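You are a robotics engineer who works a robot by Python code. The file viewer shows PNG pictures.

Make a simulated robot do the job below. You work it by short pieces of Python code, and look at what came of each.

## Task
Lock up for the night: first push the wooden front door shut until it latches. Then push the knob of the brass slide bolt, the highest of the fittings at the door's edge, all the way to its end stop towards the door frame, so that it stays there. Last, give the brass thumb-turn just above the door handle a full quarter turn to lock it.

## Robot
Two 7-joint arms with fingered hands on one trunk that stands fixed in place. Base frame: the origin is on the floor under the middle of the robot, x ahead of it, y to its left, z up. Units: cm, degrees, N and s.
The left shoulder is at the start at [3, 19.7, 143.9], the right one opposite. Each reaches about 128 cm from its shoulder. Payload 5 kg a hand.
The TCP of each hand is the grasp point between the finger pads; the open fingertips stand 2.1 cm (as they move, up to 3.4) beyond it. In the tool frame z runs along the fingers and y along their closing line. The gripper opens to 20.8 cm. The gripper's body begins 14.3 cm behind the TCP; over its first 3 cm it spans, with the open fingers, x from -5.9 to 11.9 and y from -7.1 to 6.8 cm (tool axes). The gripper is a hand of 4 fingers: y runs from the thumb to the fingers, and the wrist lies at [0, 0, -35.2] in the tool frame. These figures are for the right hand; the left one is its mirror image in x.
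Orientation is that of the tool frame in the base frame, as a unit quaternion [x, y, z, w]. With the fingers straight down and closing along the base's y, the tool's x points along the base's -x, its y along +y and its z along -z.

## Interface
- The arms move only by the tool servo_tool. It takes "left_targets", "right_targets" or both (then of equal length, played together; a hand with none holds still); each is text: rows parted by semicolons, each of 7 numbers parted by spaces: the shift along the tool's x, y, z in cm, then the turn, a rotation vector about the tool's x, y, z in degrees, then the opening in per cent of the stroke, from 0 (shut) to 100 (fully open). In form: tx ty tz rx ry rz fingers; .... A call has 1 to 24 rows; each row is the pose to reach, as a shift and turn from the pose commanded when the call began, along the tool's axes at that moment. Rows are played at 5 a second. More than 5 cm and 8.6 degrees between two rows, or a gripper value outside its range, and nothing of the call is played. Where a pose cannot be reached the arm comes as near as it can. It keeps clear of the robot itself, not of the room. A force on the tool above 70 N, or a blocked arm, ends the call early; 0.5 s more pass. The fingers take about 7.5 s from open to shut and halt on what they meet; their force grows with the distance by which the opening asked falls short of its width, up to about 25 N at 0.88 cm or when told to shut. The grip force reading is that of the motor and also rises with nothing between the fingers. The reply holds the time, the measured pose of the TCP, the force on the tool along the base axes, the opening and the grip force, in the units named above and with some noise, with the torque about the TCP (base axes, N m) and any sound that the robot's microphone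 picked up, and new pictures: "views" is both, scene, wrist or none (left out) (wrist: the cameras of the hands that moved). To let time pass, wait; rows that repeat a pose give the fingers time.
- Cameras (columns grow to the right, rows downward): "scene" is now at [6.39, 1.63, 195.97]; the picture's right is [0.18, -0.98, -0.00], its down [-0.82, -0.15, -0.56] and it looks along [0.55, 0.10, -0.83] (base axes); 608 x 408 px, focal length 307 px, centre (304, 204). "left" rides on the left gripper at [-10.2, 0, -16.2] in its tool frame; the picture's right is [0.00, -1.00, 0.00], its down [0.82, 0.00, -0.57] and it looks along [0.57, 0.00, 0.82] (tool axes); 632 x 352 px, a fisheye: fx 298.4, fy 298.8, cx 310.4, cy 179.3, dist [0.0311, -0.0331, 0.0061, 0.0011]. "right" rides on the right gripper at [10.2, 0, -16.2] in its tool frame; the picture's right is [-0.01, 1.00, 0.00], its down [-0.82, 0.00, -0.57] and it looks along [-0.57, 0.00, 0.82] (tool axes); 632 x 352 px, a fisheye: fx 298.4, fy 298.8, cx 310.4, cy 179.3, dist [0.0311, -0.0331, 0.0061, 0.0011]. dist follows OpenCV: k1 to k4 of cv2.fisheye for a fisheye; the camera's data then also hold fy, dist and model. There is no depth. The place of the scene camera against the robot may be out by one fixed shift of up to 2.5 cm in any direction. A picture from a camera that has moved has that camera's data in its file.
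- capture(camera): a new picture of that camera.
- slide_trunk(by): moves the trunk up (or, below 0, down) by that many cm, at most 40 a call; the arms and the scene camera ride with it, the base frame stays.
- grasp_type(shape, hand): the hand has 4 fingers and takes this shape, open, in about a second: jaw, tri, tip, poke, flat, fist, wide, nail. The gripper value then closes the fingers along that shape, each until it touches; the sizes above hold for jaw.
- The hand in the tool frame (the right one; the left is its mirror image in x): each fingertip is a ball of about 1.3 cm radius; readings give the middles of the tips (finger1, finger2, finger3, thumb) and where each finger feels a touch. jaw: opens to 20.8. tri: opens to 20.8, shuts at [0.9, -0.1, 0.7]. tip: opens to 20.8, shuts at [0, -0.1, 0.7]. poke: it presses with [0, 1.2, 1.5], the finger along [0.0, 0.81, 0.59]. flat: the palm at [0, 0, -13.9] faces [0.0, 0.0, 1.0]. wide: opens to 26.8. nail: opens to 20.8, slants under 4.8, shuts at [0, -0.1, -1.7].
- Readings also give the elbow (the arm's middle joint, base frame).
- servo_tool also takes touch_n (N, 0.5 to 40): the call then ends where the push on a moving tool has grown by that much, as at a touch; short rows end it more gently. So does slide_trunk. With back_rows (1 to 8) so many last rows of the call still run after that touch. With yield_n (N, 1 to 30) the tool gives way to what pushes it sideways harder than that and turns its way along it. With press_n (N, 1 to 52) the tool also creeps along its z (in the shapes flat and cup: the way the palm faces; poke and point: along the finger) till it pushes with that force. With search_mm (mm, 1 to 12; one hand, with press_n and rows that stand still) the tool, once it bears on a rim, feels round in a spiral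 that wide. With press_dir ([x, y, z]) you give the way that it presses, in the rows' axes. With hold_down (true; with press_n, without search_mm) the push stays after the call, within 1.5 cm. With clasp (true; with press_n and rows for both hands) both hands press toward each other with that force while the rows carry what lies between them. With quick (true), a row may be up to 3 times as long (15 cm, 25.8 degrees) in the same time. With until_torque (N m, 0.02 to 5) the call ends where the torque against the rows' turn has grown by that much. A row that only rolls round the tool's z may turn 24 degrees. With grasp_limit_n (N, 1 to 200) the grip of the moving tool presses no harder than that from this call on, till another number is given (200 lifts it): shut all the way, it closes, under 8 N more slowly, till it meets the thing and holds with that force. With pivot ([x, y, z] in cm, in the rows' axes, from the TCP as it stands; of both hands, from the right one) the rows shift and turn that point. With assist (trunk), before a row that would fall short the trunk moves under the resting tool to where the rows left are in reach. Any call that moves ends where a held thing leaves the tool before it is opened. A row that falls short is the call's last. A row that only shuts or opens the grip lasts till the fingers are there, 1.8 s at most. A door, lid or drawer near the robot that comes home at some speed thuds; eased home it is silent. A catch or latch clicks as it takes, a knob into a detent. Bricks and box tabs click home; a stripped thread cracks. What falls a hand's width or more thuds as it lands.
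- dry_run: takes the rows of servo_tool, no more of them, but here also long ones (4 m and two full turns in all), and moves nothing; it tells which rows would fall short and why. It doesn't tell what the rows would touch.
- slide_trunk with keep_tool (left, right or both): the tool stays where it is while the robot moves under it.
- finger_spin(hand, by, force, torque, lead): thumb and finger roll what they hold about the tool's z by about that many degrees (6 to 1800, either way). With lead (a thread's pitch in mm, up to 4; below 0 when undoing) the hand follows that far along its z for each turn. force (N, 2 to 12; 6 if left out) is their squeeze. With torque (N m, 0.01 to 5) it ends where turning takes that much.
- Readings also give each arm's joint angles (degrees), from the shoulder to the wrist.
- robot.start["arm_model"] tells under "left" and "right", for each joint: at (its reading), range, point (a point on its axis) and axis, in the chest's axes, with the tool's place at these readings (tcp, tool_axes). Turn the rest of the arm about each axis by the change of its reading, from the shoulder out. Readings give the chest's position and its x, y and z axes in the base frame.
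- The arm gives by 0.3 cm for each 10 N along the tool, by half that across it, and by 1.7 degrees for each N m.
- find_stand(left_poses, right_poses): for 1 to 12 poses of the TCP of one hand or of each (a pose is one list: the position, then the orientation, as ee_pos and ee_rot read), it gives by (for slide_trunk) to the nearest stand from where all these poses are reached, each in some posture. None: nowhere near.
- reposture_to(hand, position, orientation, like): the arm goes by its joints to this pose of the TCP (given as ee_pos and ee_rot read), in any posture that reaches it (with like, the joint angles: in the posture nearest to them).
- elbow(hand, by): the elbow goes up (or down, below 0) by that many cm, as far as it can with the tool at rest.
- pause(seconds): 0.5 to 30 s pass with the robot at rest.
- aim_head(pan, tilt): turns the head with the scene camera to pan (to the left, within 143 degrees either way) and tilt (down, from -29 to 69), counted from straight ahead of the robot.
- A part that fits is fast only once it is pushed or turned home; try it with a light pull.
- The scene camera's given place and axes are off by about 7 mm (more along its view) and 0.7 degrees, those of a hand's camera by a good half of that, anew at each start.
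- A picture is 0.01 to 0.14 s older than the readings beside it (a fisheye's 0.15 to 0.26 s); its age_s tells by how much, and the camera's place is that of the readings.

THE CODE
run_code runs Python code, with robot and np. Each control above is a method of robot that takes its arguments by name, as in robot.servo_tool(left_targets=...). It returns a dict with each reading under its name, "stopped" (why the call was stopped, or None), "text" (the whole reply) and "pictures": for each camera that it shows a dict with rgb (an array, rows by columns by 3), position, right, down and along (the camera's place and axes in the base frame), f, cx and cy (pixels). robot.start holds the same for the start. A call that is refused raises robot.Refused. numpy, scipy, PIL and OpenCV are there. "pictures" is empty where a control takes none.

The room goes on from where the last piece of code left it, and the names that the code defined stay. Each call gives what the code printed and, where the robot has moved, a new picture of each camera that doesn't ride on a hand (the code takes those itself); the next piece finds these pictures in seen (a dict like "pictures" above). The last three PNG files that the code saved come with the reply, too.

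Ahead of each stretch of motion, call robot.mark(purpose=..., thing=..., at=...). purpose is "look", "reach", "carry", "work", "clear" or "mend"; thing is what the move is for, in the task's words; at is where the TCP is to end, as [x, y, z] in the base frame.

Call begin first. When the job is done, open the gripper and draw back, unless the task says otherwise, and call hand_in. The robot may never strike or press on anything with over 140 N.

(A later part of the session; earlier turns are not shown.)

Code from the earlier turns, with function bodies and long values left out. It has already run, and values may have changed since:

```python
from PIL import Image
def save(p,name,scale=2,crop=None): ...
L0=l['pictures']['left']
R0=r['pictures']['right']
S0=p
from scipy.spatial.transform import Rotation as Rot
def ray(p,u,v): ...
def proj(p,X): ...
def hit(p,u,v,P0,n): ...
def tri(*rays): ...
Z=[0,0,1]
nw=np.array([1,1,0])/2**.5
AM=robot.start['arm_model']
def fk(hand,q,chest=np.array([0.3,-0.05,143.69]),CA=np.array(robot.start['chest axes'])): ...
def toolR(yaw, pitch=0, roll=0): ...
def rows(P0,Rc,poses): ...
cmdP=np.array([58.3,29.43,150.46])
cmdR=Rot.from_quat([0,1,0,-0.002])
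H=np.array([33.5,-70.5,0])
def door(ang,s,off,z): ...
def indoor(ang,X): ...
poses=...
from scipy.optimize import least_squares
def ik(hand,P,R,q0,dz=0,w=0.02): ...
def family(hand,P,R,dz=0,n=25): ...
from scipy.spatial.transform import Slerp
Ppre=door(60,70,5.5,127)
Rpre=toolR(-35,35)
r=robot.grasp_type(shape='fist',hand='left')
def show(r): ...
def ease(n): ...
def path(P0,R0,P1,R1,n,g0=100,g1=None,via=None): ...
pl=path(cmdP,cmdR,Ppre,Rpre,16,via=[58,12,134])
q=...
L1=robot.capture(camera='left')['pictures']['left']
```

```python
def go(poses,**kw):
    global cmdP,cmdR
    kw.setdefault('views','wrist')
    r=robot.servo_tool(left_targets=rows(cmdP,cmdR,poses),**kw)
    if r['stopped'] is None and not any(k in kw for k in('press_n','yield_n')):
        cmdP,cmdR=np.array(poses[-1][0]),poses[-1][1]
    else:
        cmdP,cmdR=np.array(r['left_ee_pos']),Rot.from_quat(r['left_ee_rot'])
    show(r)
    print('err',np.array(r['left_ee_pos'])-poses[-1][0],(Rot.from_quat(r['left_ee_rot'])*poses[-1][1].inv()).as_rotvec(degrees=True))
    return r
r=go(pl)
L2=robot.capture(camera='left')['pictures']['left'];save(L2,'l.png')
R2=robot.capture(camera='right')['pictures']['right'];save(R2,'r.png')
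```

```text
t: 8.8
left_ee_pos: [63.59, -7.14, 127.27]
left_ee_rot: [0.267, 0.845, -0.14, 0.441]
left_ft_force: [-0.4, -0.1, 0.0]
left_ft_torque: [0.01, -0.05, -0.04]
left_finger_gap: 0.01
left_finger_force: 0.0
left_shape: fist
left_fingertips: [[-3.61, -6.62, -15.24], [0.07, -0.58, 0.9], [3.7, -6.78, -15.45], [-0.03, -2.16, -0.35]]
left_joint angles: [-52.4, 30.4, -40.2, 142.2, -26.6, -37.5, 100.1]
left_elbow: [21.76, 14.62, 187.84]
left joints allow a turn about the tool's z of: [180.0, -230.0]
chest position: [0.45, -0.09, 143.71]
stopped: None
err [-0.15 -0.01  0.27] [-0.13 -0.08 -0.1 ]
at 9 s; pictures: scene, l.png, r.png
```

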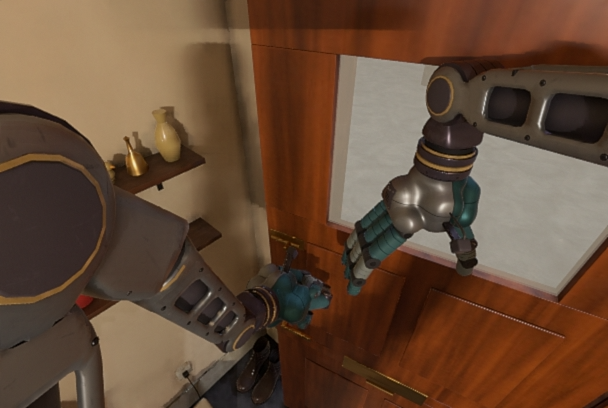

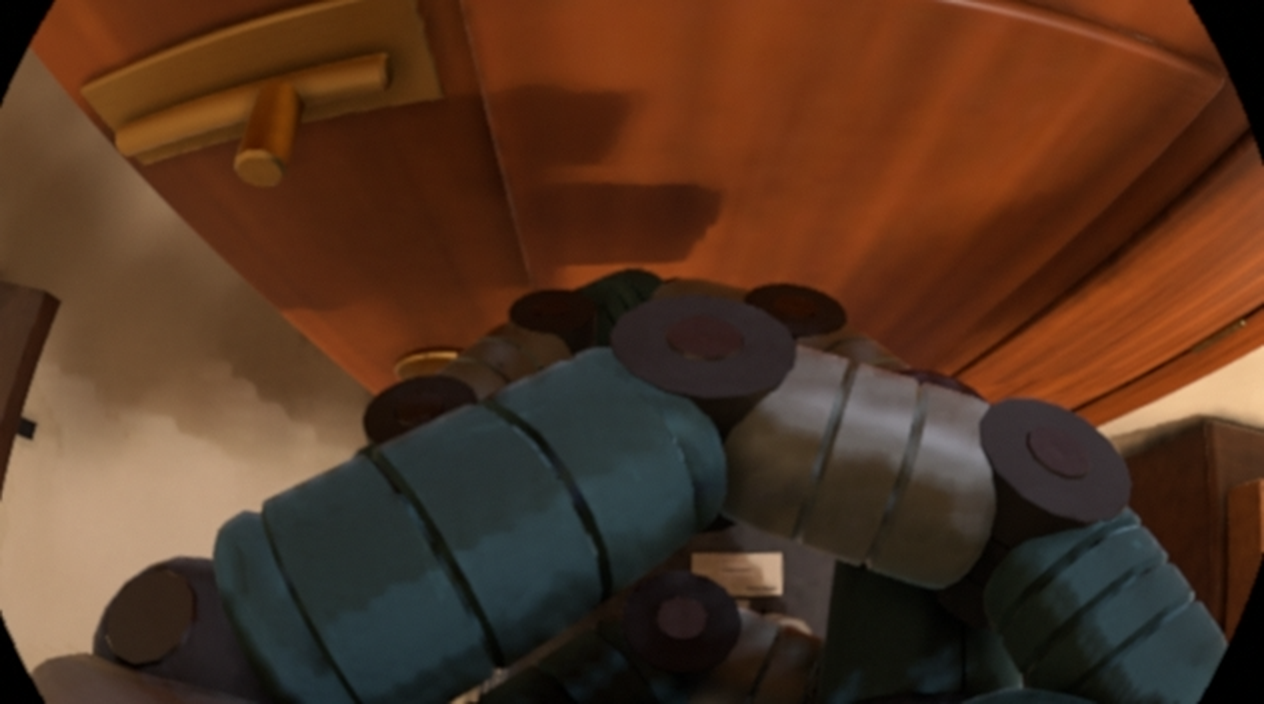

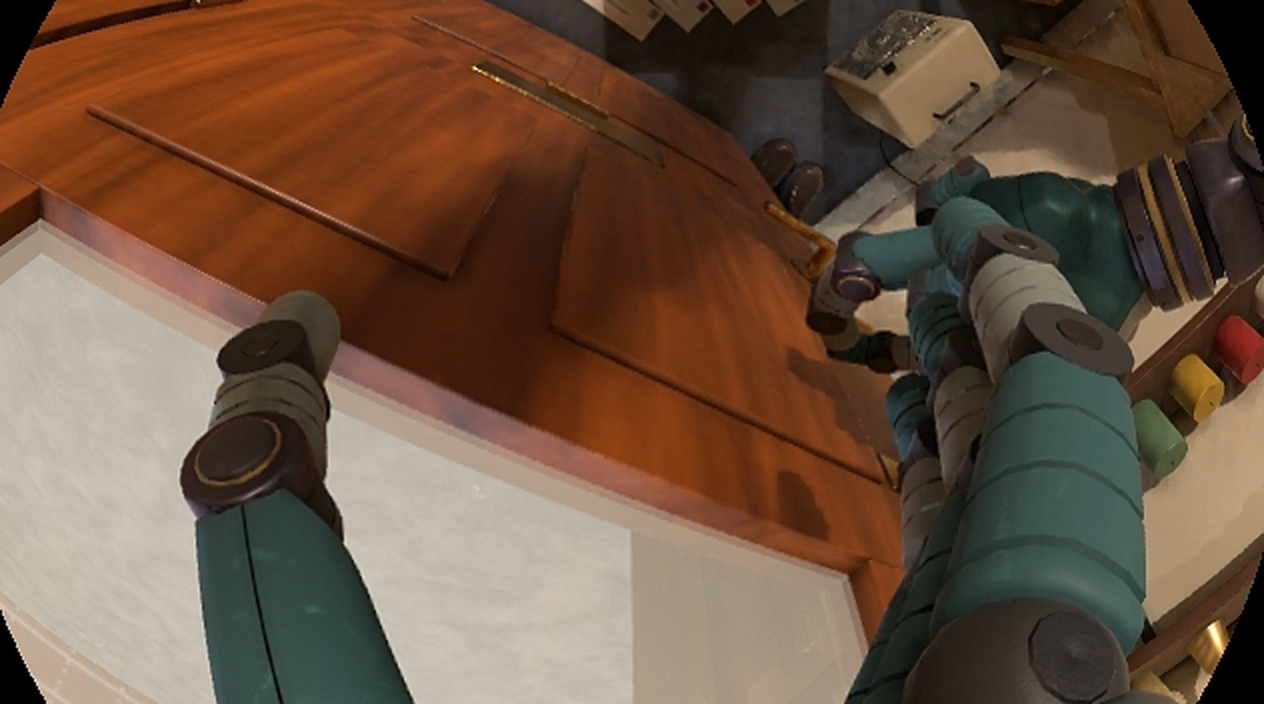

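```python
feat=dict(knobtip=[ray(L2,261/2,167/2),ray(L0,400+748/5,150/5),ray(S0,310+296/8,100+323/8)],
 plateTR=[ray(L0,400+915/5,182/5),ray(S0,310+455/8,100+278/8),ray(R0,360+515/6,80+985/6)],
 plateBR=[ray(L2,441/2,97/2),ray(R0,360+470/6,80+880/6),ray(S0,310+440/8,100+358/8)],
 rodend=[ray(L2,387/2,72/2),ray(L0,400+838/5,166/5),ray(S0,310+405/8,100+322/8)],
 panelTR=[ray(L2,1222/2,80/2),ray(R2,552/2,327/2),ray(S0,1168/2.5,478/2.5)])
for k,v in feat.items():
    X,e=tri(*v);print(k,indoor(60,X),e)
pl=[]
for off in (4.8,3.8,2.8): pl.append((door(60,70,off,127),Rpre,100))
N=20
for i in range(N+1):
    s=i/N;k=min(1,s/0.8)
    pl.append((door(60-17.5*s,70,1.8,127),toolR(-35-10*k,35-23*k),100))
print(robot.dry_run(left_targets=rows(cmdP,cmdR,pl))['text'])
robot.mark(purpose="work",thing="wooden front door",at=list(map(float,door(45,70,1.8,127))))
r=go(pl,touch_n=25)
print(indoor(45,np.array(r['left_ee_pos'])))
L3=robot.capture(camera='left')['pictures']['left'];save(L3,'l.png')
R3=robot.capture(camera='right')['pictures']['right'];save(R3,'r.png')
```

```text
knobtip [ 79.09   4.32 135.44] [0.92, 0.18, 0.95]
plateTR [ 75.43   1.02 137.19] [0.4, 0.79, 0.7]
plateBR [ 75.3    0.53 133.12] [0.76, 0.31, 0.97]
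rodend [ 76.14   2.2  135.7 ] [1.02, 0.22, 0.92]
panelTR [ 47.16   0.92 137.01] [0.15, 0.25, 0.33]
every row is in reach
left fingertips at the last pose, as now bent (base frame): [[69.1, -16.5, 133.9], [84.0, -22.9, 127.0], [67.7, -15.4, 126.8], [82.0, -23.2, 127.3]]
t: 18.6
left_ee_pos: [80.73, -18.87, 127.01]
left_ee_rot: [0.3, 0.718, -0.241, 0.58]
left_ft_force: [-0.8, 4.8, -0.3]
left_ft_torque: [-0.03, -0.04, -0.11]
left_finger_gap: 0.01
left_finger_force: 0.0
left_shape: fist
left_fingertips: [[-3.61, -6.62, -15.24], [-0.06, -0.68, 0.8], [3.7, -6.78, -15.45], [0.03, -2.38, -0.38]]
left_joint angles: [-35.2, 53.9, -29.6, 116.7, -34.0, -64.1, 104.1]
left_elbow: [37.51, 7.75, 175.08]
left joints allow a turn about the tool's z of: [120.0, -240.0]
chest position: [0.55, -0.25, 143.79]
heard: click, thud
stopped in row 22 (left hand): the force on the tool changed by as much as was asked; the commanded pose now lies on the row's line, as far along as the tool got
stopped: stopped in row 22 (left hand): the force on the tool changed by as much as was asked; the commanded pose now lies on the row's line, as far along as the tool got
err [-3.16  3.01  0.01] [ 0.21  0.05 -0.26]
[ 69.9    3.11 127.01]
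at 19 s; pictures: scene, l.png, r.png
```

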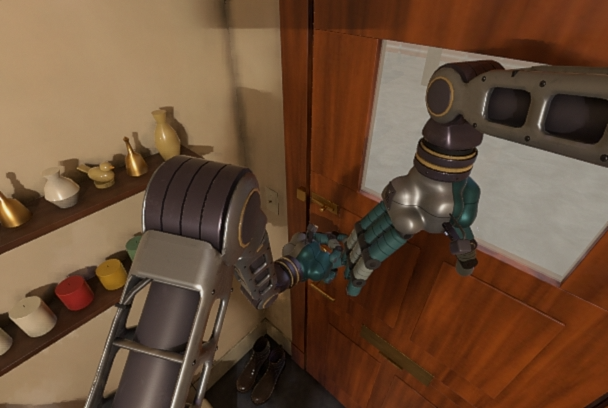

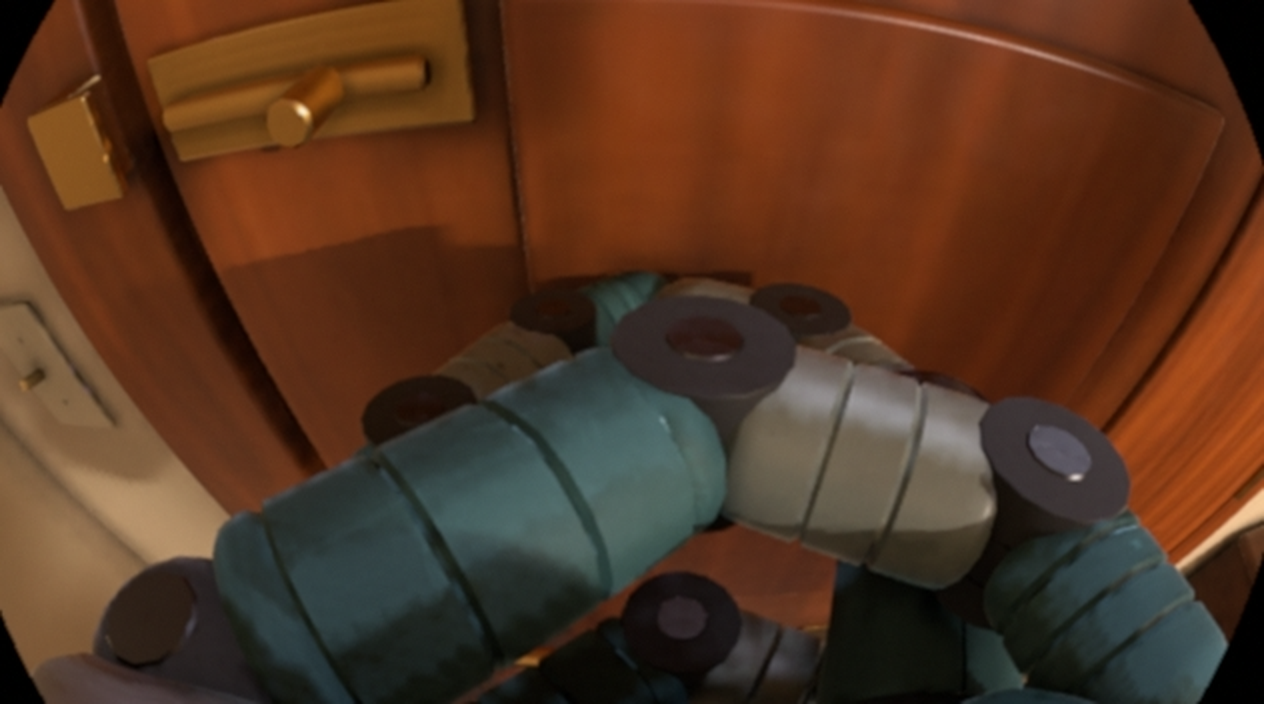

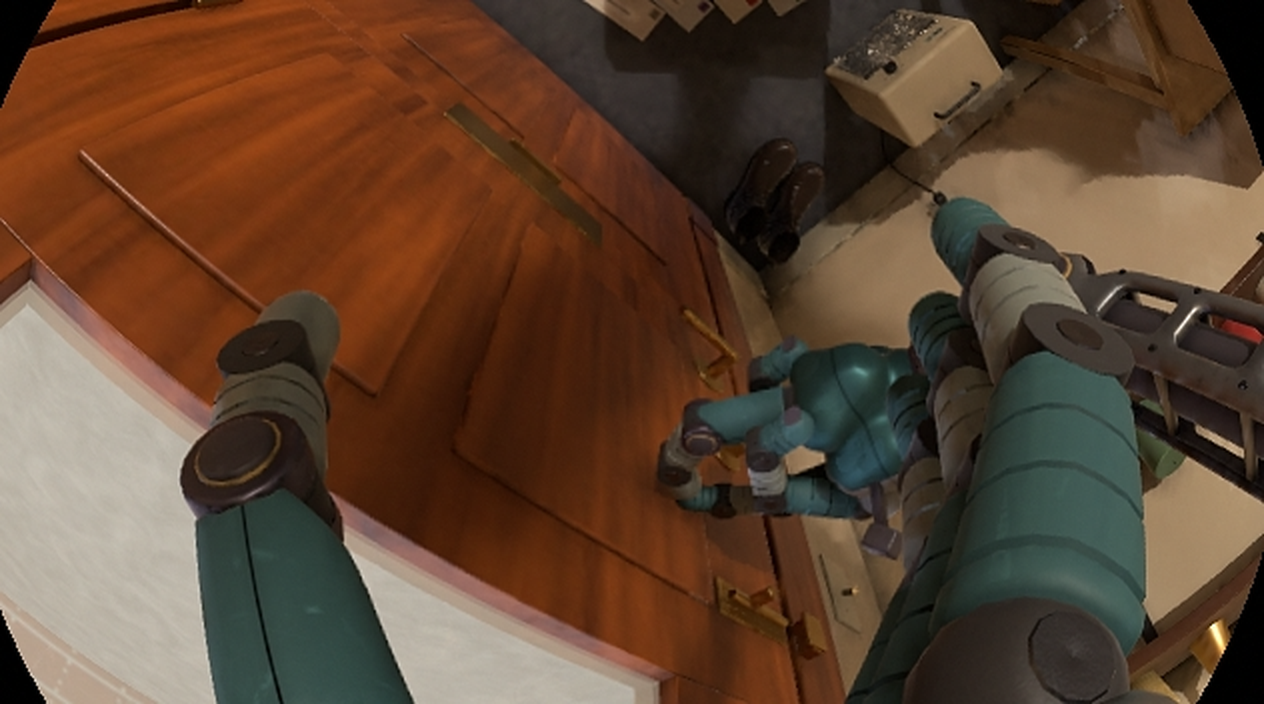

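```python
S3=seen['scene']
save(S3,'a.png',10,(280,175,360,235))
save(R3,'b.png',10,(340,270,430,345))
save(L3,'c.png',5,(0,0,270,130))
```

```text
at 19 s; pictures: a.png, b.png, c.png
```

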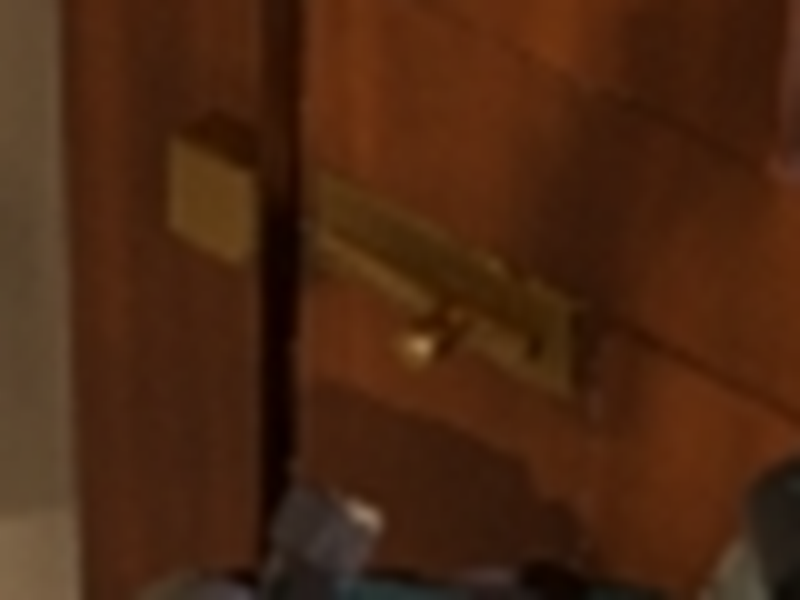

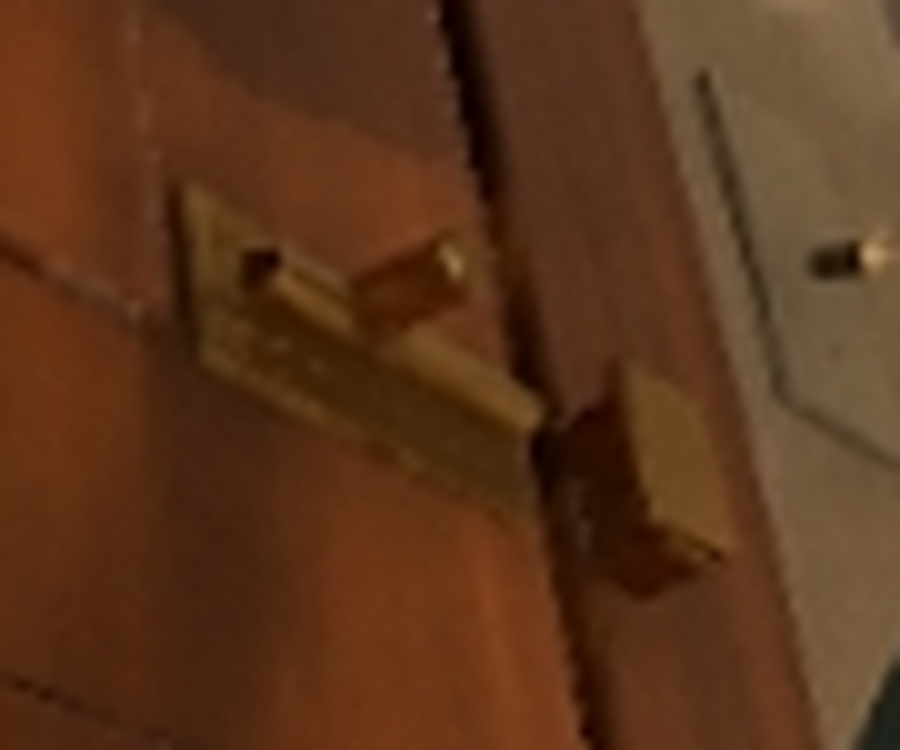

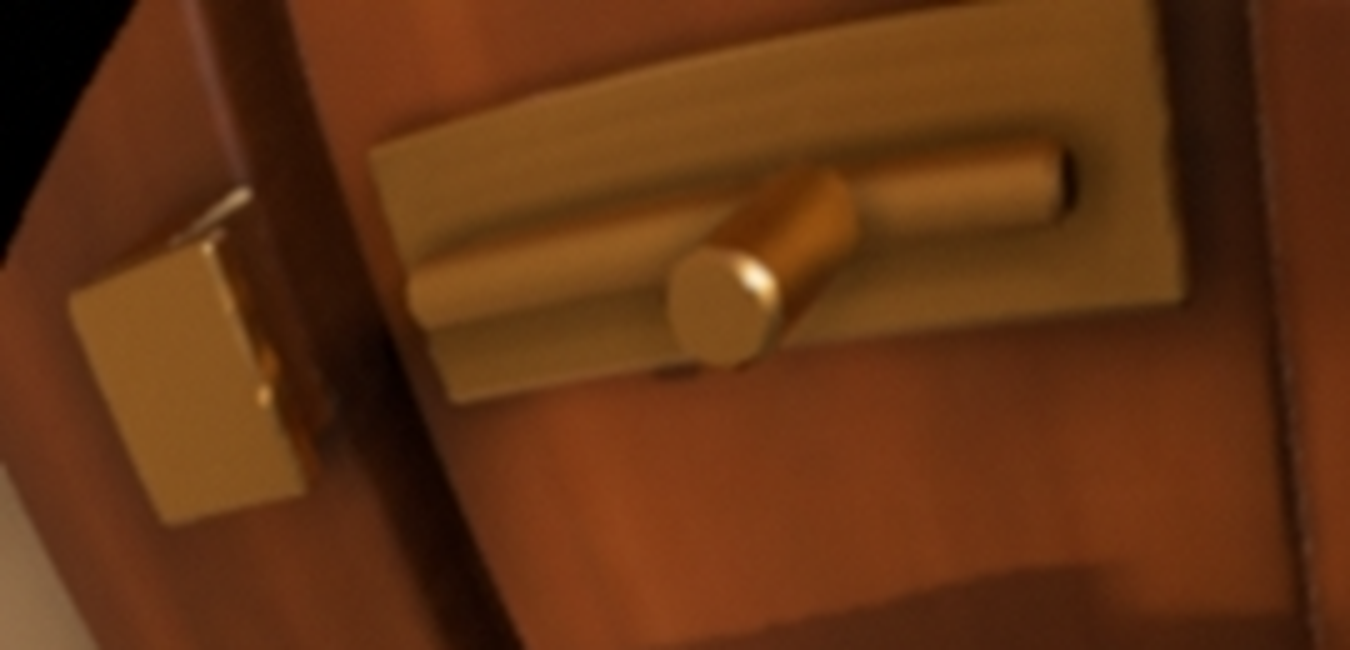

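```python
a=lambda u,v:ray(S3,280+u/10-.5,175+v/10-.5)
b=lambda u,v:ray(R3,340+u/10-.5,270+v/10-.5)
c=lambda u,v:ray(L3,u/5-.5,v/5-.5)
feat=dict(knobtip=[c(722,305),b(455,268),a(417,348)],
 plateBR=[c(1185,298),b(186,185),a(574,398)],
 plateTL=[c(370,152),b(530,535),a(320,175)],
 rodend=[c(1062,180),b(260,264),a(535,345)],
 keepBR=[c(305,492),b(618,362),a(252,270)],
 keepTR=[c(208,240),b(648,520),a(250,172)],
 keepTL=[c(70,300),b(738,560),a(168,135)],
 panelTR=[ray(L3,1224/2,120/2),ray(R3,455/2,450/2)],
 switch=[ray(L3,25/2,385/2),b(875,255)])
for k,v in feat.items():
    X,e=tri(*v);X2,e2=tri(*v[:2]);print(k,indoor(45,X),e,indoor(45,X2),e2)
n45=np.array([1,-1,0])/2**.5;u45=nw
for k,(u,v,off) in dict(knobtip=(722,305,5.0),BR=(1185,298,1),BL=(453,402,1),TL=(370,152,1),rodend=(1062,180,1.8),rodtip=(415,300,1.8)).items():
    print(k,indoor(45,hit(L3,u/5-.5,v/5-.5,door(45,0,off,0),n45)))
# door direction from the bottom edge
for u,v in((470,3),(560,80),(688,197)): print(indoor(45,hit(R3,u/2,v/2,[0,0,0.5],Z)))
for u,v in((80,153),(375,394),(455,450),(715,603)): print(indoor(45,hit(R3,u/2,v/2,[0,0,136.5],Z)))
```

```text
knobtip [ 79.4    3.86 135.05] [0.94, 0.35, 1.14] [ 77.86   4.57 135.63] [0.05, 0.05]
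plateBR [ 74.76   1.5  133.83] [0.65, 0.47, 1.09] [ 74.09   1.5  133.84] [0.01, 0.01]
plateTL [ 86.97   0.15 136.77] [0.99, 0.3, 1.03] [ 84.91   1.11 137.42] [0.16, 0.16]
rodend [ 75.97   1.98 135.5 ] [0.82, 0.52, 1.27] [ 75.01   2.26 135.6 ] [0.0, 0.0]
keepBR [ 89.33   1.58 132.3 ] [0.85, 0.32, 0.66] [ 86.39   3.13 133.71] [0.17, 0.17]
keepTR [ 89.18   1.64 136.59] [0.92, 0.45, 0.82] [ 86.52   2.93 137.43] [0.17, 0.17]
keepTL [ 93.09   1.65 136.46] [0.97, 0.49, 0.8] [ 89.9    3.06 137.43] [0.22, 0.22]
panelTR [ 46.73   1.07 137.08] [0.08, 0.08] [ 46.73   1.07 137.08] [0.08, 0.08]
switch [108.27   1.09 121.15] [0.23, 0.23] [108.27   1.09 121.15] [0.23, 0.23]
knobtip [ 77.56   5.   135.77]
BR [ 74.22   1.   133.61]
BL [ 84.95   1.   133.48]
TL [ 84.85   1.   137.3 ]
rodend [ 75.16   1.8  135.44]
rodtip [ 84.18   1.8  135.37]
[ 8.14 -0.13  0.5 ]
[40.69  0.1   0.5 ]
[90.02  1.05  0.5 ]
[ 13.79   0.91 136.5 ]
[ 40.28   0.74 136.5 ]
[ 46.92   0.62 136.5 ]
[ 74.18   0.94 136.5 ]
at 19 s; pictures: none, as the robot has not moved
```

```python
cmdR=toolR(-45,12)
PA,RA=door(45,72,10.5,131.5),toolR(-45,6,45)
PB,RB=door(45,74.3,7.5,135.5),toolR(-45,0,90)
seq=[(PA,RA,100),(PB,RB,0),(door(45,74.5,4.3,135.5),RB,0),(door(45,82,4.3,135.5),RB,0),(door(45,79,9,135.5),RB,0),(door(45,80.5,9,110),RB,20),(door(45,80.5,3,110),RB,20)]
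for rl in(0,180):
    print(robot.dry_run(left_targets=rows(cmdP,cmdR,seq+[(door(45,80.5,3,110),toolR(-45,0,rl),0)]))['text'])
q=np.array(r['left_joint angles'])
for P,R,g in seq:
    q,e,el=ik('left',P,R,q);print(np.round(q),round(e,2),np.round(el))
```

```text
every row is in reach
left fingertips at the last pose, as now bent (base frame): [[73.2, -5.6, 113.9], [88.7, -12.8, 110.2], [72.9, -5.5, 106.5], [86.7, -13.1, 110.2]]
every row is in reach
left fingertips at the last pose, as now bent (base frame): [[82.6, 3.7, 106.5], [89.7, -11.8, 110.2], [82.5, 4.1, 113.9], [90.0, -9.7, 110.2]]
[-42.  56. -45. 125. -35. -82.  66.] 0.05 [ 36.   4. 175.]
[-49.  65. -56. 119. -28. -90.  33.] 0.04 [ 35.  -4. 171.]
[-49.  66. -55. 115. -26. -87.  35.] 0.0 [ 35.  -4. 171.]
[-42.  67. -57. 108. -31. -87.  38.] 0.02 [ 39.  -1. 169.]
[-44.  65. -58. 116. -31. -92.  35.] 0.01 [ 37.  -1. 170.]
[ -28.   89.  -47.  100.  -21. -100.   27.] 0.04 [ 47.   0. 149.]
[-29.  90. -45.  93. -20. -93.  28.] 0.01 [ 46.  -1. 148.]
at 19 s; pictures: scene
```

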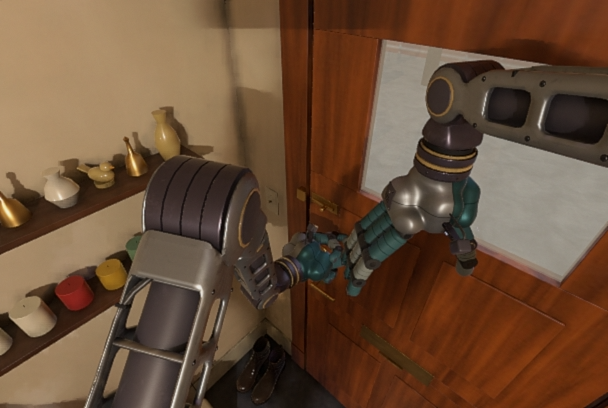

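```python
PA,RA=door(45,71,10.5,129),toolR(-45,10,15)
PB=door(45,74,10.5,135.5)
qA,e,el=ik('left',PA,RA,np.array(r['left_joint angles']));print(qA,el)
for like in([-10,50,-15,120,-50,-70,20],[5,50,5,120,-60,-60,10],[20,55,25,120,-70,-45,0]):
    qB,e,el=ik('left',PB,RB,np.array(like,float));print('B',np.round(qB),el,e)
    for s in np.linspace(0,1,7):
        P,T,pts=fk('left',qA+(qB-qA)*s);print('   ',indoor(45,P),T[:,2])
    q=qB
    for P,R,g in seq[2:]:
        q,e,el=ik('left',P,R,q);print(np.round(q),round(e,2),np.round(el))
```

```text
[-36.24  51.43 -36.03 124.97 -36.87 -73.28  89.61] [ 36.34   8.83 176.64]
B [-17.  44. -16. 123. -42. -73.   4.] [ 38.16  21.68 176.44] 0.030573176766099712
    [ 71.01  10.49 129.  ] [ 0.7  -0.7  -0.17]
    [ 71.26  10.44 129.54] [ 0.7  -0.7  -0.15]
    [ 71.61  10.39 130.31] [ 0.7  -0.71 -0.13]
    [ 72.06  10.36 131.31] [ 0.7  -0.71 -0.1 ]
    [ 72.61  10.36 132.52] [ 0.7  -0.71 -0.07]
    [ 73.26  10.4  133.92] [ 0.7  -0.71 -0.03]
    [ 74.01  10.5  135.5 ] [ 0.71 -0.71 -0.  ]
[-18.  48. -15. 115. -39. -68.   6.] 0.01 [ 40.  19. 175.]
[-14.  49. -17. 108. -46. -67.  13.] 0.02 [ 41.  21. 173.]
[-14.  46. -17. 116. -46. -70.   9.] 0.01 [ 39.  23. 175.]
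[ -4.  74. -16. 100. -46. -82.   1.] 0.04 [ 50.  21. 153.]
[ -6.  76. -14.  93. -44. -77.   4.] 0.01 [ 50.  19. 152.]
B [  1.  43.   4. 123. -44. -64.  -6.] [ 38.71  30.73 173.91] 0.04543858462352132
    [ 71.01  10.49 129.  ] [ 0.7  -0.7  -0.17]
    [ 70.93  10.55 128.21] [ 0.69 -0.7  -0.17]
    [ 71.    10.52 128.27] [ 0.69 -0.71 -0.15]
    [ 71.3   10.42 129.1 ] [ 0.69 -0.71 -0.12]
    [ 71.89  10.34 130.64] [ 0.69 -0.71 -0.08]
    [ 72.8   10.34 132.8 ] [ 0.7  -0.71 -0.04]
    [ 74.02  10.5  135.5 ] [ 0.71 -0.71 -0.  ]
[ -2.  47.   5. 115. -42. -60.  -5.] 0.01 [ 41.  28. 172.]
[  2.  48.   3. 108. -50. -57.   3.] 0.03 [ 41.  30. 171.]
[  2.  44.   3. 116. -49. -61.  -1.] 0.01 [ 39.  32. 173.]
[  9.  72.  -1. 100. -54. -72.  -7.] 0.04 [ 49.  30. 151.]
[  6.  75.   1.  93. -52. -68.  -5.] 0.01 [ 50.  27. 150.]
B [ 18.  46.  23. 123. -45. -55. -17.] [ 38.82  39.03 169.19] 0.07072038831837756
    [ 71.01  10.49 129.  ] [ 0.7  -0.7  -0.17]
    [ 70.38  10.73 126.16] [ 0.69 -0.7  -0.19]
    [ 69.86  10.7  125.09] [ 0.68 -0.71 -0.18]
    [ 69.78  10.47 125.68] [ 0.68 -0.72 -0.16]
    [ 70.4   10.21 127.76] [ 0.68 -0.72 -0.11]
    [ 71.81  10.15 131.11] [ 0.69 -0.72 -0.06]
    [ 74.02  10.5  135.5 ] [ 0.71 -0.71  0.  ]
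[ 13.  50.  24. 115. -43. -51. -17.] 0.01 [ 41.  36. 167.]
[ 17.  51.  23. 108. -52. -47.  -7.] 0.04 [ 41.  38. 166.]
[ 19.  47.  23. 116. -50. -51. -11.] 0.02 [ 39.  40. 168.]
[ 22.  73.  15. 100. -62. -60. -15.] 0.04 [ 47.  39. 147.]
[ 19.  77.  16.  93. -60. -57. -13.] 0.01 [ 48.  35. 146.]
at 19 s; pictures: none, as the robot has not moved
```

```python
robot.mark(purpose="reach",thing="knob of the brass slide bolt",at=list(map(float,door(45,74.5,4.3,135.5))))
r=go(path(cmdP,cmdR,PA,RA,5))
r=robot.reposture_to(hand='left',position=list(map(float,PB)),orientation=list(map(float,RB.as_quat())),like=[1,43,4,123,-44,-64,-6])
show(r);cmdP,cmdR=PB.copy(),RB
print(indoor(45,np.array(r['left_ee_pos'])))
if np.linalg.norm(np.array(r['left_ee_pos'])-PB)<1:
    r=robot.grasp_type(shape='tip',hand='left');show(r)
L4=robot.capture(camera='left')['pictures']['left'];save(L4,'l.png')
R4=robot.capture(camera='right')['pictures']['right'];save(R4,'r.png')
```

```text
t: 20.1
left_ee_pos: [76.48, -13.2, 129.29]
left_ee_rot: [0.383, 0.664, -0.166, 0.621]
left_ft_force: [-0.1, 0.2, 0.4]
left_ft_torque: [-0.01, 0.0, 0.04]
left_finger_gap: 0.01
left_finger_force: 0.0
left_shape: fist
left_fingertips: [[-3.61, -6.62, -15.24], [-0.06, -0.68, 0.8], [3.7, -6.78, -15.45], [0.03, -2.38, -0.38]]
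left_joint angles: [-37.0, 51.2, -36.5, 125.5, -36.6, -73.5, 89.6]
left_elbow: [35.92, 8.74, 177.16]
left joints allow a turn about the tool's z of: [330.0, -260.0]
chest position: [0.53, -0.27, 143.84]
stopped: None
err [ 0.2  -0.33  0.29] [0.03 0.02 0.06]
t: 23.4
left_ee_pos: [78.31, -10.65, 135.51]
left_ee_rot: [0.654, 0.271, 0.271, 0.652]
left_ft_force: [0.3, 0.4, 0.2]
left_ft_torque: [0.0, 0.01, 0.01]
left_finger_gap: 0.01
left_finger_force: 0.1
left_shape: fist
left_fingertips: [[-3.61, -6.62, -15.24], [-0.06, -0.68, 0.8], [3.7, -6.78, -15.45], [0.03, -2.38, -0.38]]
left_joint angles: [0.7, 42.5, 4.0, 124.0, -43.9, -64.1, -7.0]
left_elbow: [38.59, 30.98, 174.36]
chest position: [0.51, -0.18, 143.87]
stopped: None
[ 74.01  10.63 135.51]
t: 24.3
left_ee_pos: [78.32, -10.7, 135.56]
left_ee_rot: [0.651, 0.27, 0.271, 0.655]
left_ft_force: [-0.6, 0.1, 0.7]
left_ft_torque: [-0.13, -0.12, 0.05]
left_finger_gap: 20.77
left_finger_force: 0.1
left_shape: tip
left_fingertips: [[-3.7, 13.73, -0.01], [0.05, 9.71, 1.8], [3.69, 13.87, 0.02], [0.06, -12.11, 0.76]]
left_joint angles: [0.9, 42.8, 4.0, 123.9, -44.0, -64.8, -7.1]
left_elbow: [38.47, 31.01, 173.92]
chest position: [0.53, -0.19, 143.87]
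stopped: None
at 24 s; pictures: scene, l.png, r.png
```

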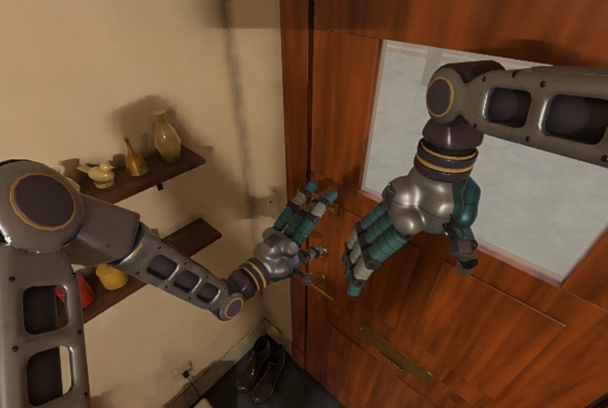

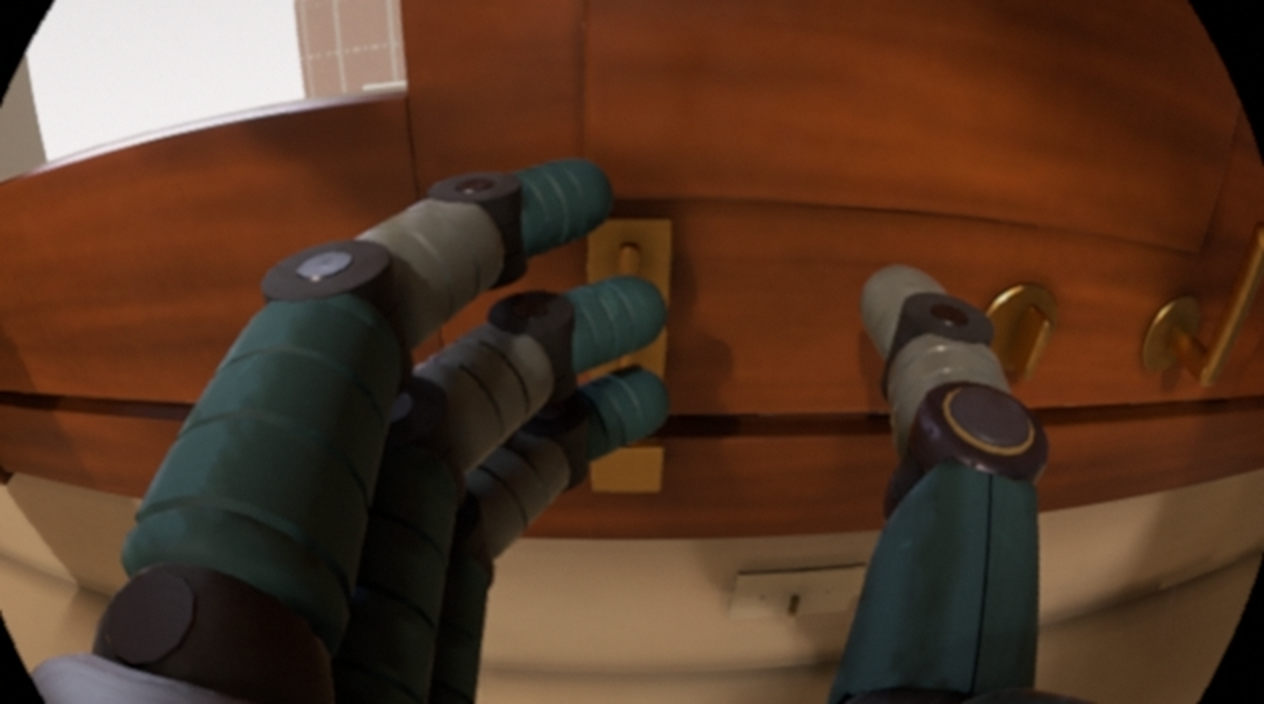

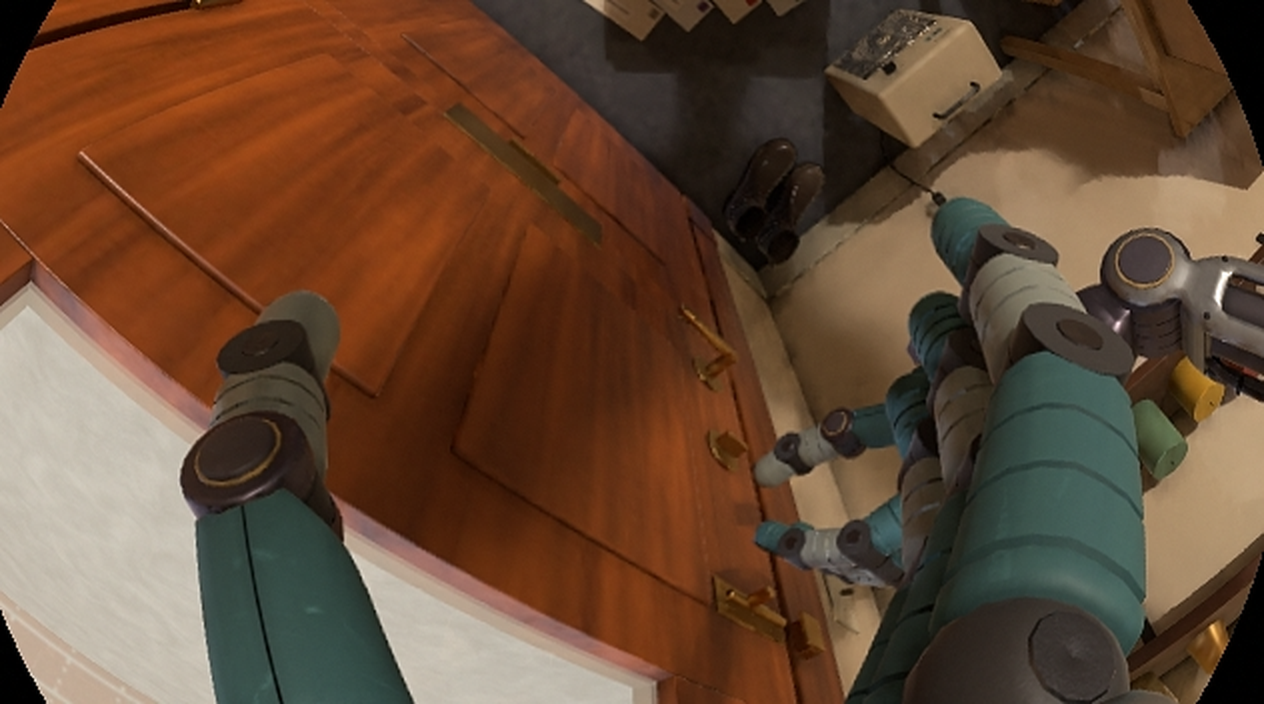

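```python
pl=[(P,R,0) for P,R,g in path(cmdP,cmdR,door(45,74.4,7.3,135.5),RB,24)]
r=go(pl,grasp_limit_n=15)
L5=robot.capture(camera='left')['pictures']['left'];save(L5,'l.png')
R5=robot.capture(camera='right')['pictures']['right'];save(R5,'r.png',4,(320,140,500,345))
```

```text
t: 34.4
left_ee_pos: [80.87, -12.63, 135.45]
left_ee_rot: [0.653, 0.271, 0.27, 0.653]
left_ft_force: [0.1, -0.2, -1.0]
left_ft_torque: [-0.02, 0.04, -0.01]
left_finger_gap: 0.0
left_finger_force: 3.3
left_shape: tip
left_fingertips: [[-3.67, 15.22, -0.9], [0.02, 0.89, 0.79], [3.7, 14.46, -0.51], [0.02, -1.58, 0.45]]
left_joint angles: [-0.5, 44.4, 4.7, 119.9, -42.8, -61.9, -6.1]
left_elbow: [39.51, 29.41, 173.75]
left joints allow a turn about the tool's z of: [220.0, -330.0]
chest position: [0.51, -0.19, 143.87]
stopped: None
err [-0.08  0.1  -0.05] [-0.03  0.07  0.  ]
at 34 s; pictures: scene, l.png, r.png
```

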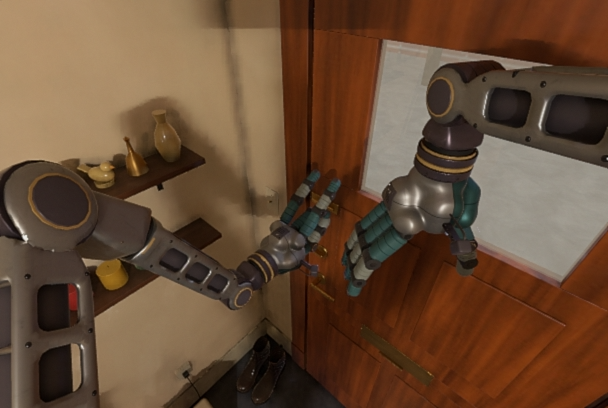

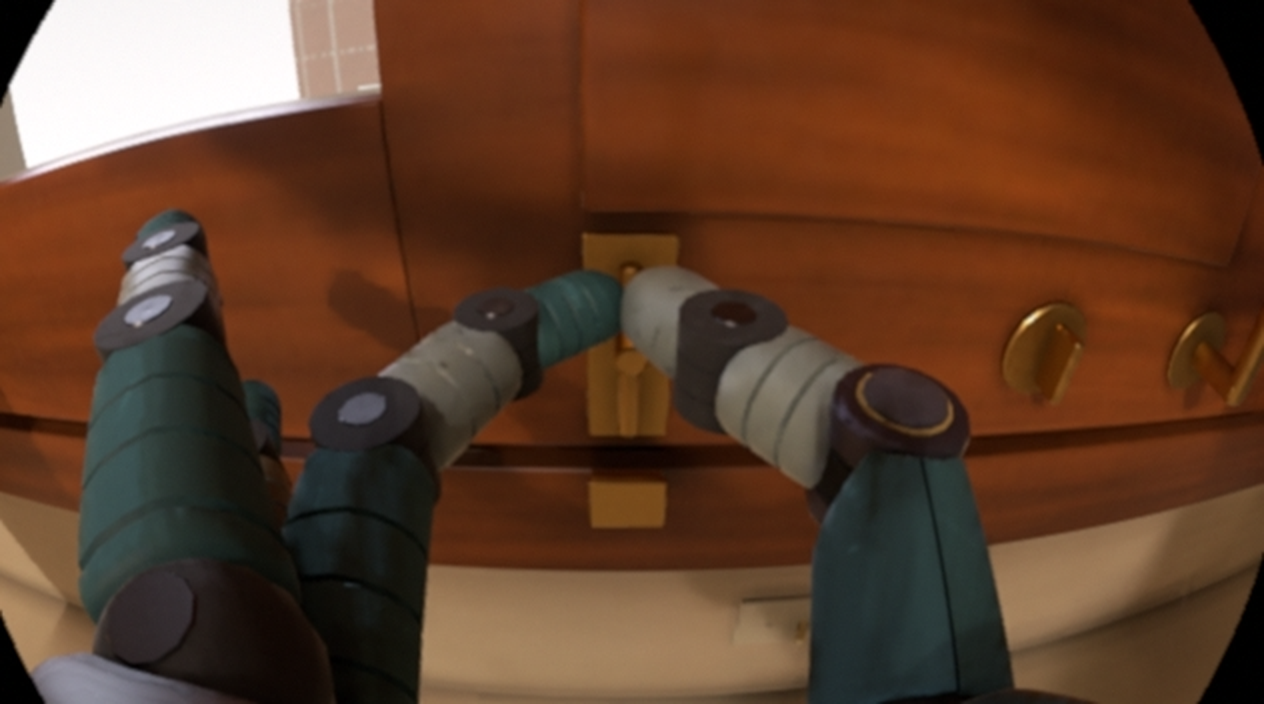

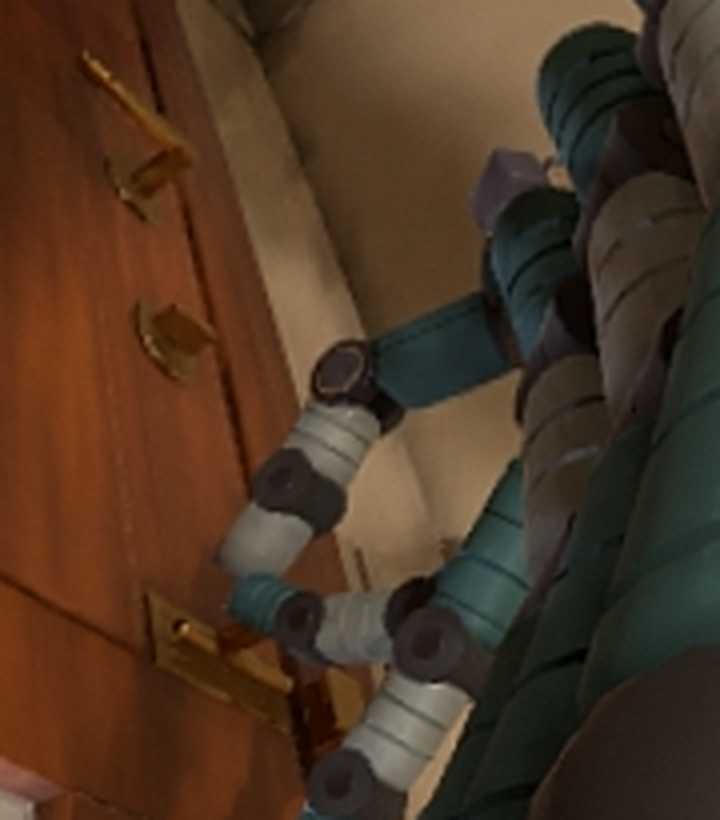

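```python
l5=lambda u,v:ray(L5,u/2-.5,v/2-.5)
for k,v in dict(knob=[l5(630,363),c(722,305),b(455,268)],BR=[l5(678,236),c(1185,298),b(186,185)],TL=[l5(589,435),c(370,152),b(530,535)],kBR=[l5(667,481),c(305,492),b(618,362)],kTL=[l5(591,527),c(70,300),b(738,560)],rodend=[l5(630,268),c(1062,180),b(260,264)]).items():
    X,e=tri(*v);X2,e2=tri(v[0],v[2]);print(k,indoor(45,X),e,indoor(45,X2),e2)
# check with own fingertips
Pn=np.array(r['left_ee_pos']);Rn=Rot.from_quat(r['left_ee_rot'])
im=Image.fromarray(R5['rgb']).crop((340,200,420,330)).resize((800,1300),Image.LANCZOS)
from PIL import ImageDraw
d=ImageDraw.Draw(im)
for t in (1,3):
    X=Pn+Rn.apply(r['left_fingertips'][t]);u,v=(proj(R5,X)+.5-[340,200])*10;rad=1.3/np.linalg.norm(X-R5['position'])*2984
    d.ellipse([u-rad,v-rad,u+rad,v+rad],outline='yellow');print(proj(L5,X)*2+1,1.3/np.linalg.norm(X-L5['position'])*597)
im.save('b.png')
save(L5,'a.png',10,(485,135,632,220))
```

```text
knob [ 77.99   4.3  135.39] [0.29, 0.1, 0.23] [ 77.96   4.32 135.35] [0.26, 0.26]
BR [ 74.04   1.24 133.56] [0.48, 0.19, 0.31] [ 73.88   1.37 133.54] [0.39, 0.39]
TL [ 84.91   0.96 137.31] [0.3, 0.02, 0.32] [ 84.91   0.96 137.32] [0.31, 0.31]
kBR [ 86.56   2.79 133.43] [0.45, 0.05, 0.41] [ 86.53   2.8  133.41] [0.43, 0.43]
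kTL [ 89.99   2.86 137.3 ] [0.3, 0.08, 0.37] [ 90.03   2.88 137.29] [0.33, 0.33]
rodend [ 74.99   2.05 135.41] [0.34, 0.15, 0.21] [ 74.88   2.13 135.38] [0.27, 0.27]
[597.56 322.12] 39.317754837091705
[672.97 327.82] 39.777819183761714
at 34 s; pictures: b.png, a.png
```

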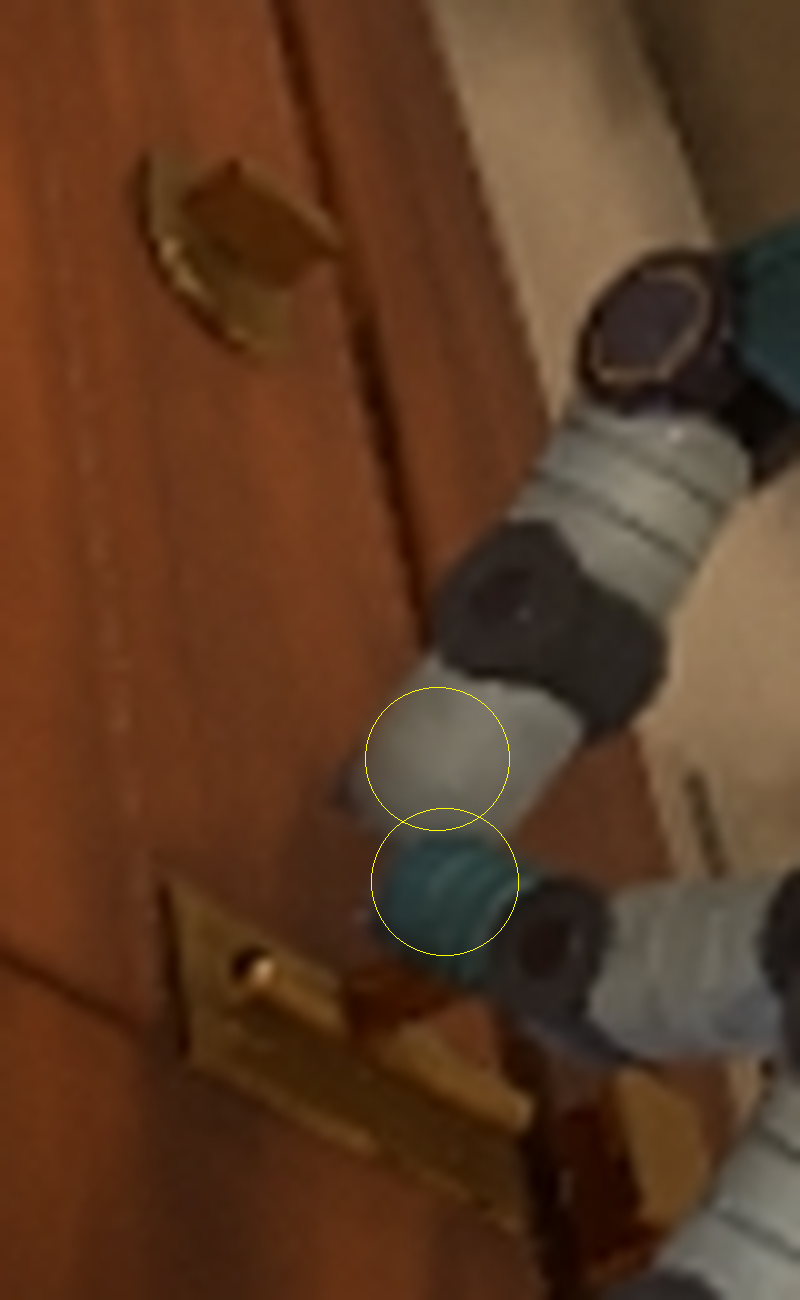

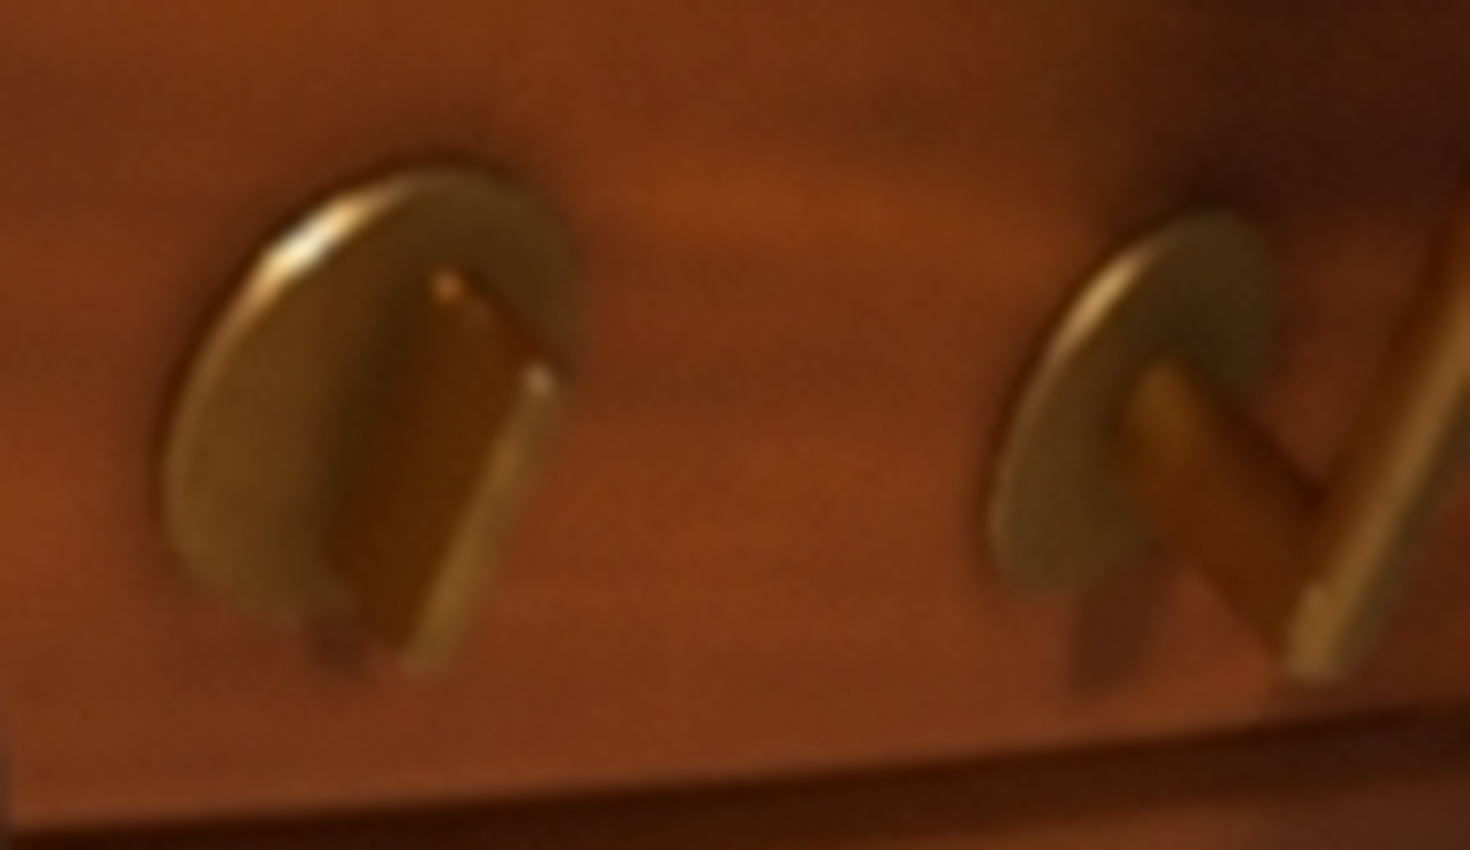

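```python
zb=135.25
pl=[(P,R,0) for P,R,g in path(cmdP,cmdR,door(45,75.0,4.15,zb),RB,7)]
r=go(pl,touch_n=6,grasp_limit_n=200)
print(indoor(45,np.array(r['left_ee_pos'])))
L6=robot.capture(camera='left')['pictures']['left'];save(L6,'l.png',4,(200,80,440,320))
R6=robot.capture(camera='right')['pictures']['right'];save(R6,'r.png',10,(340,255,430,345))
```

```text
t: 36.6
left_ee_pos: [83.5, -14.5, 135.27]
left_ee_rot: [0.653, 0.271, 0.27, 0.653]
left_ft_force: [0.5, -0.5, -0.8]
left_ft_torque: [0.01, -0.03, -0.03]
left_finger_gap: 0.0
left_finger_force: 3.7
left_shape: tip
left_fingertips: [[-3.67, 15.22, -0.9], [0.02, 0.89, 0.79], [3.7, 14.46, -0.51], [0.02, -1.58, 0.45]]
left_joint angles: [-1.6, 46.8, 5.3, 115.3, -42.2, -59.7, -5.2]
left_elbow: [40.56, 28.59, 172.34]
left joints allow a turn about the tool's z of: [220.0, -330.0]
chest position: [0.53, -0.19, 143.87]
stopped: None
err [-0.1   0.03  0.02] [-0.03  0.07  0.  ]
[ 74.95   4.24 135.27]
at 37 s; pictures: scene, l.png, r.png
```

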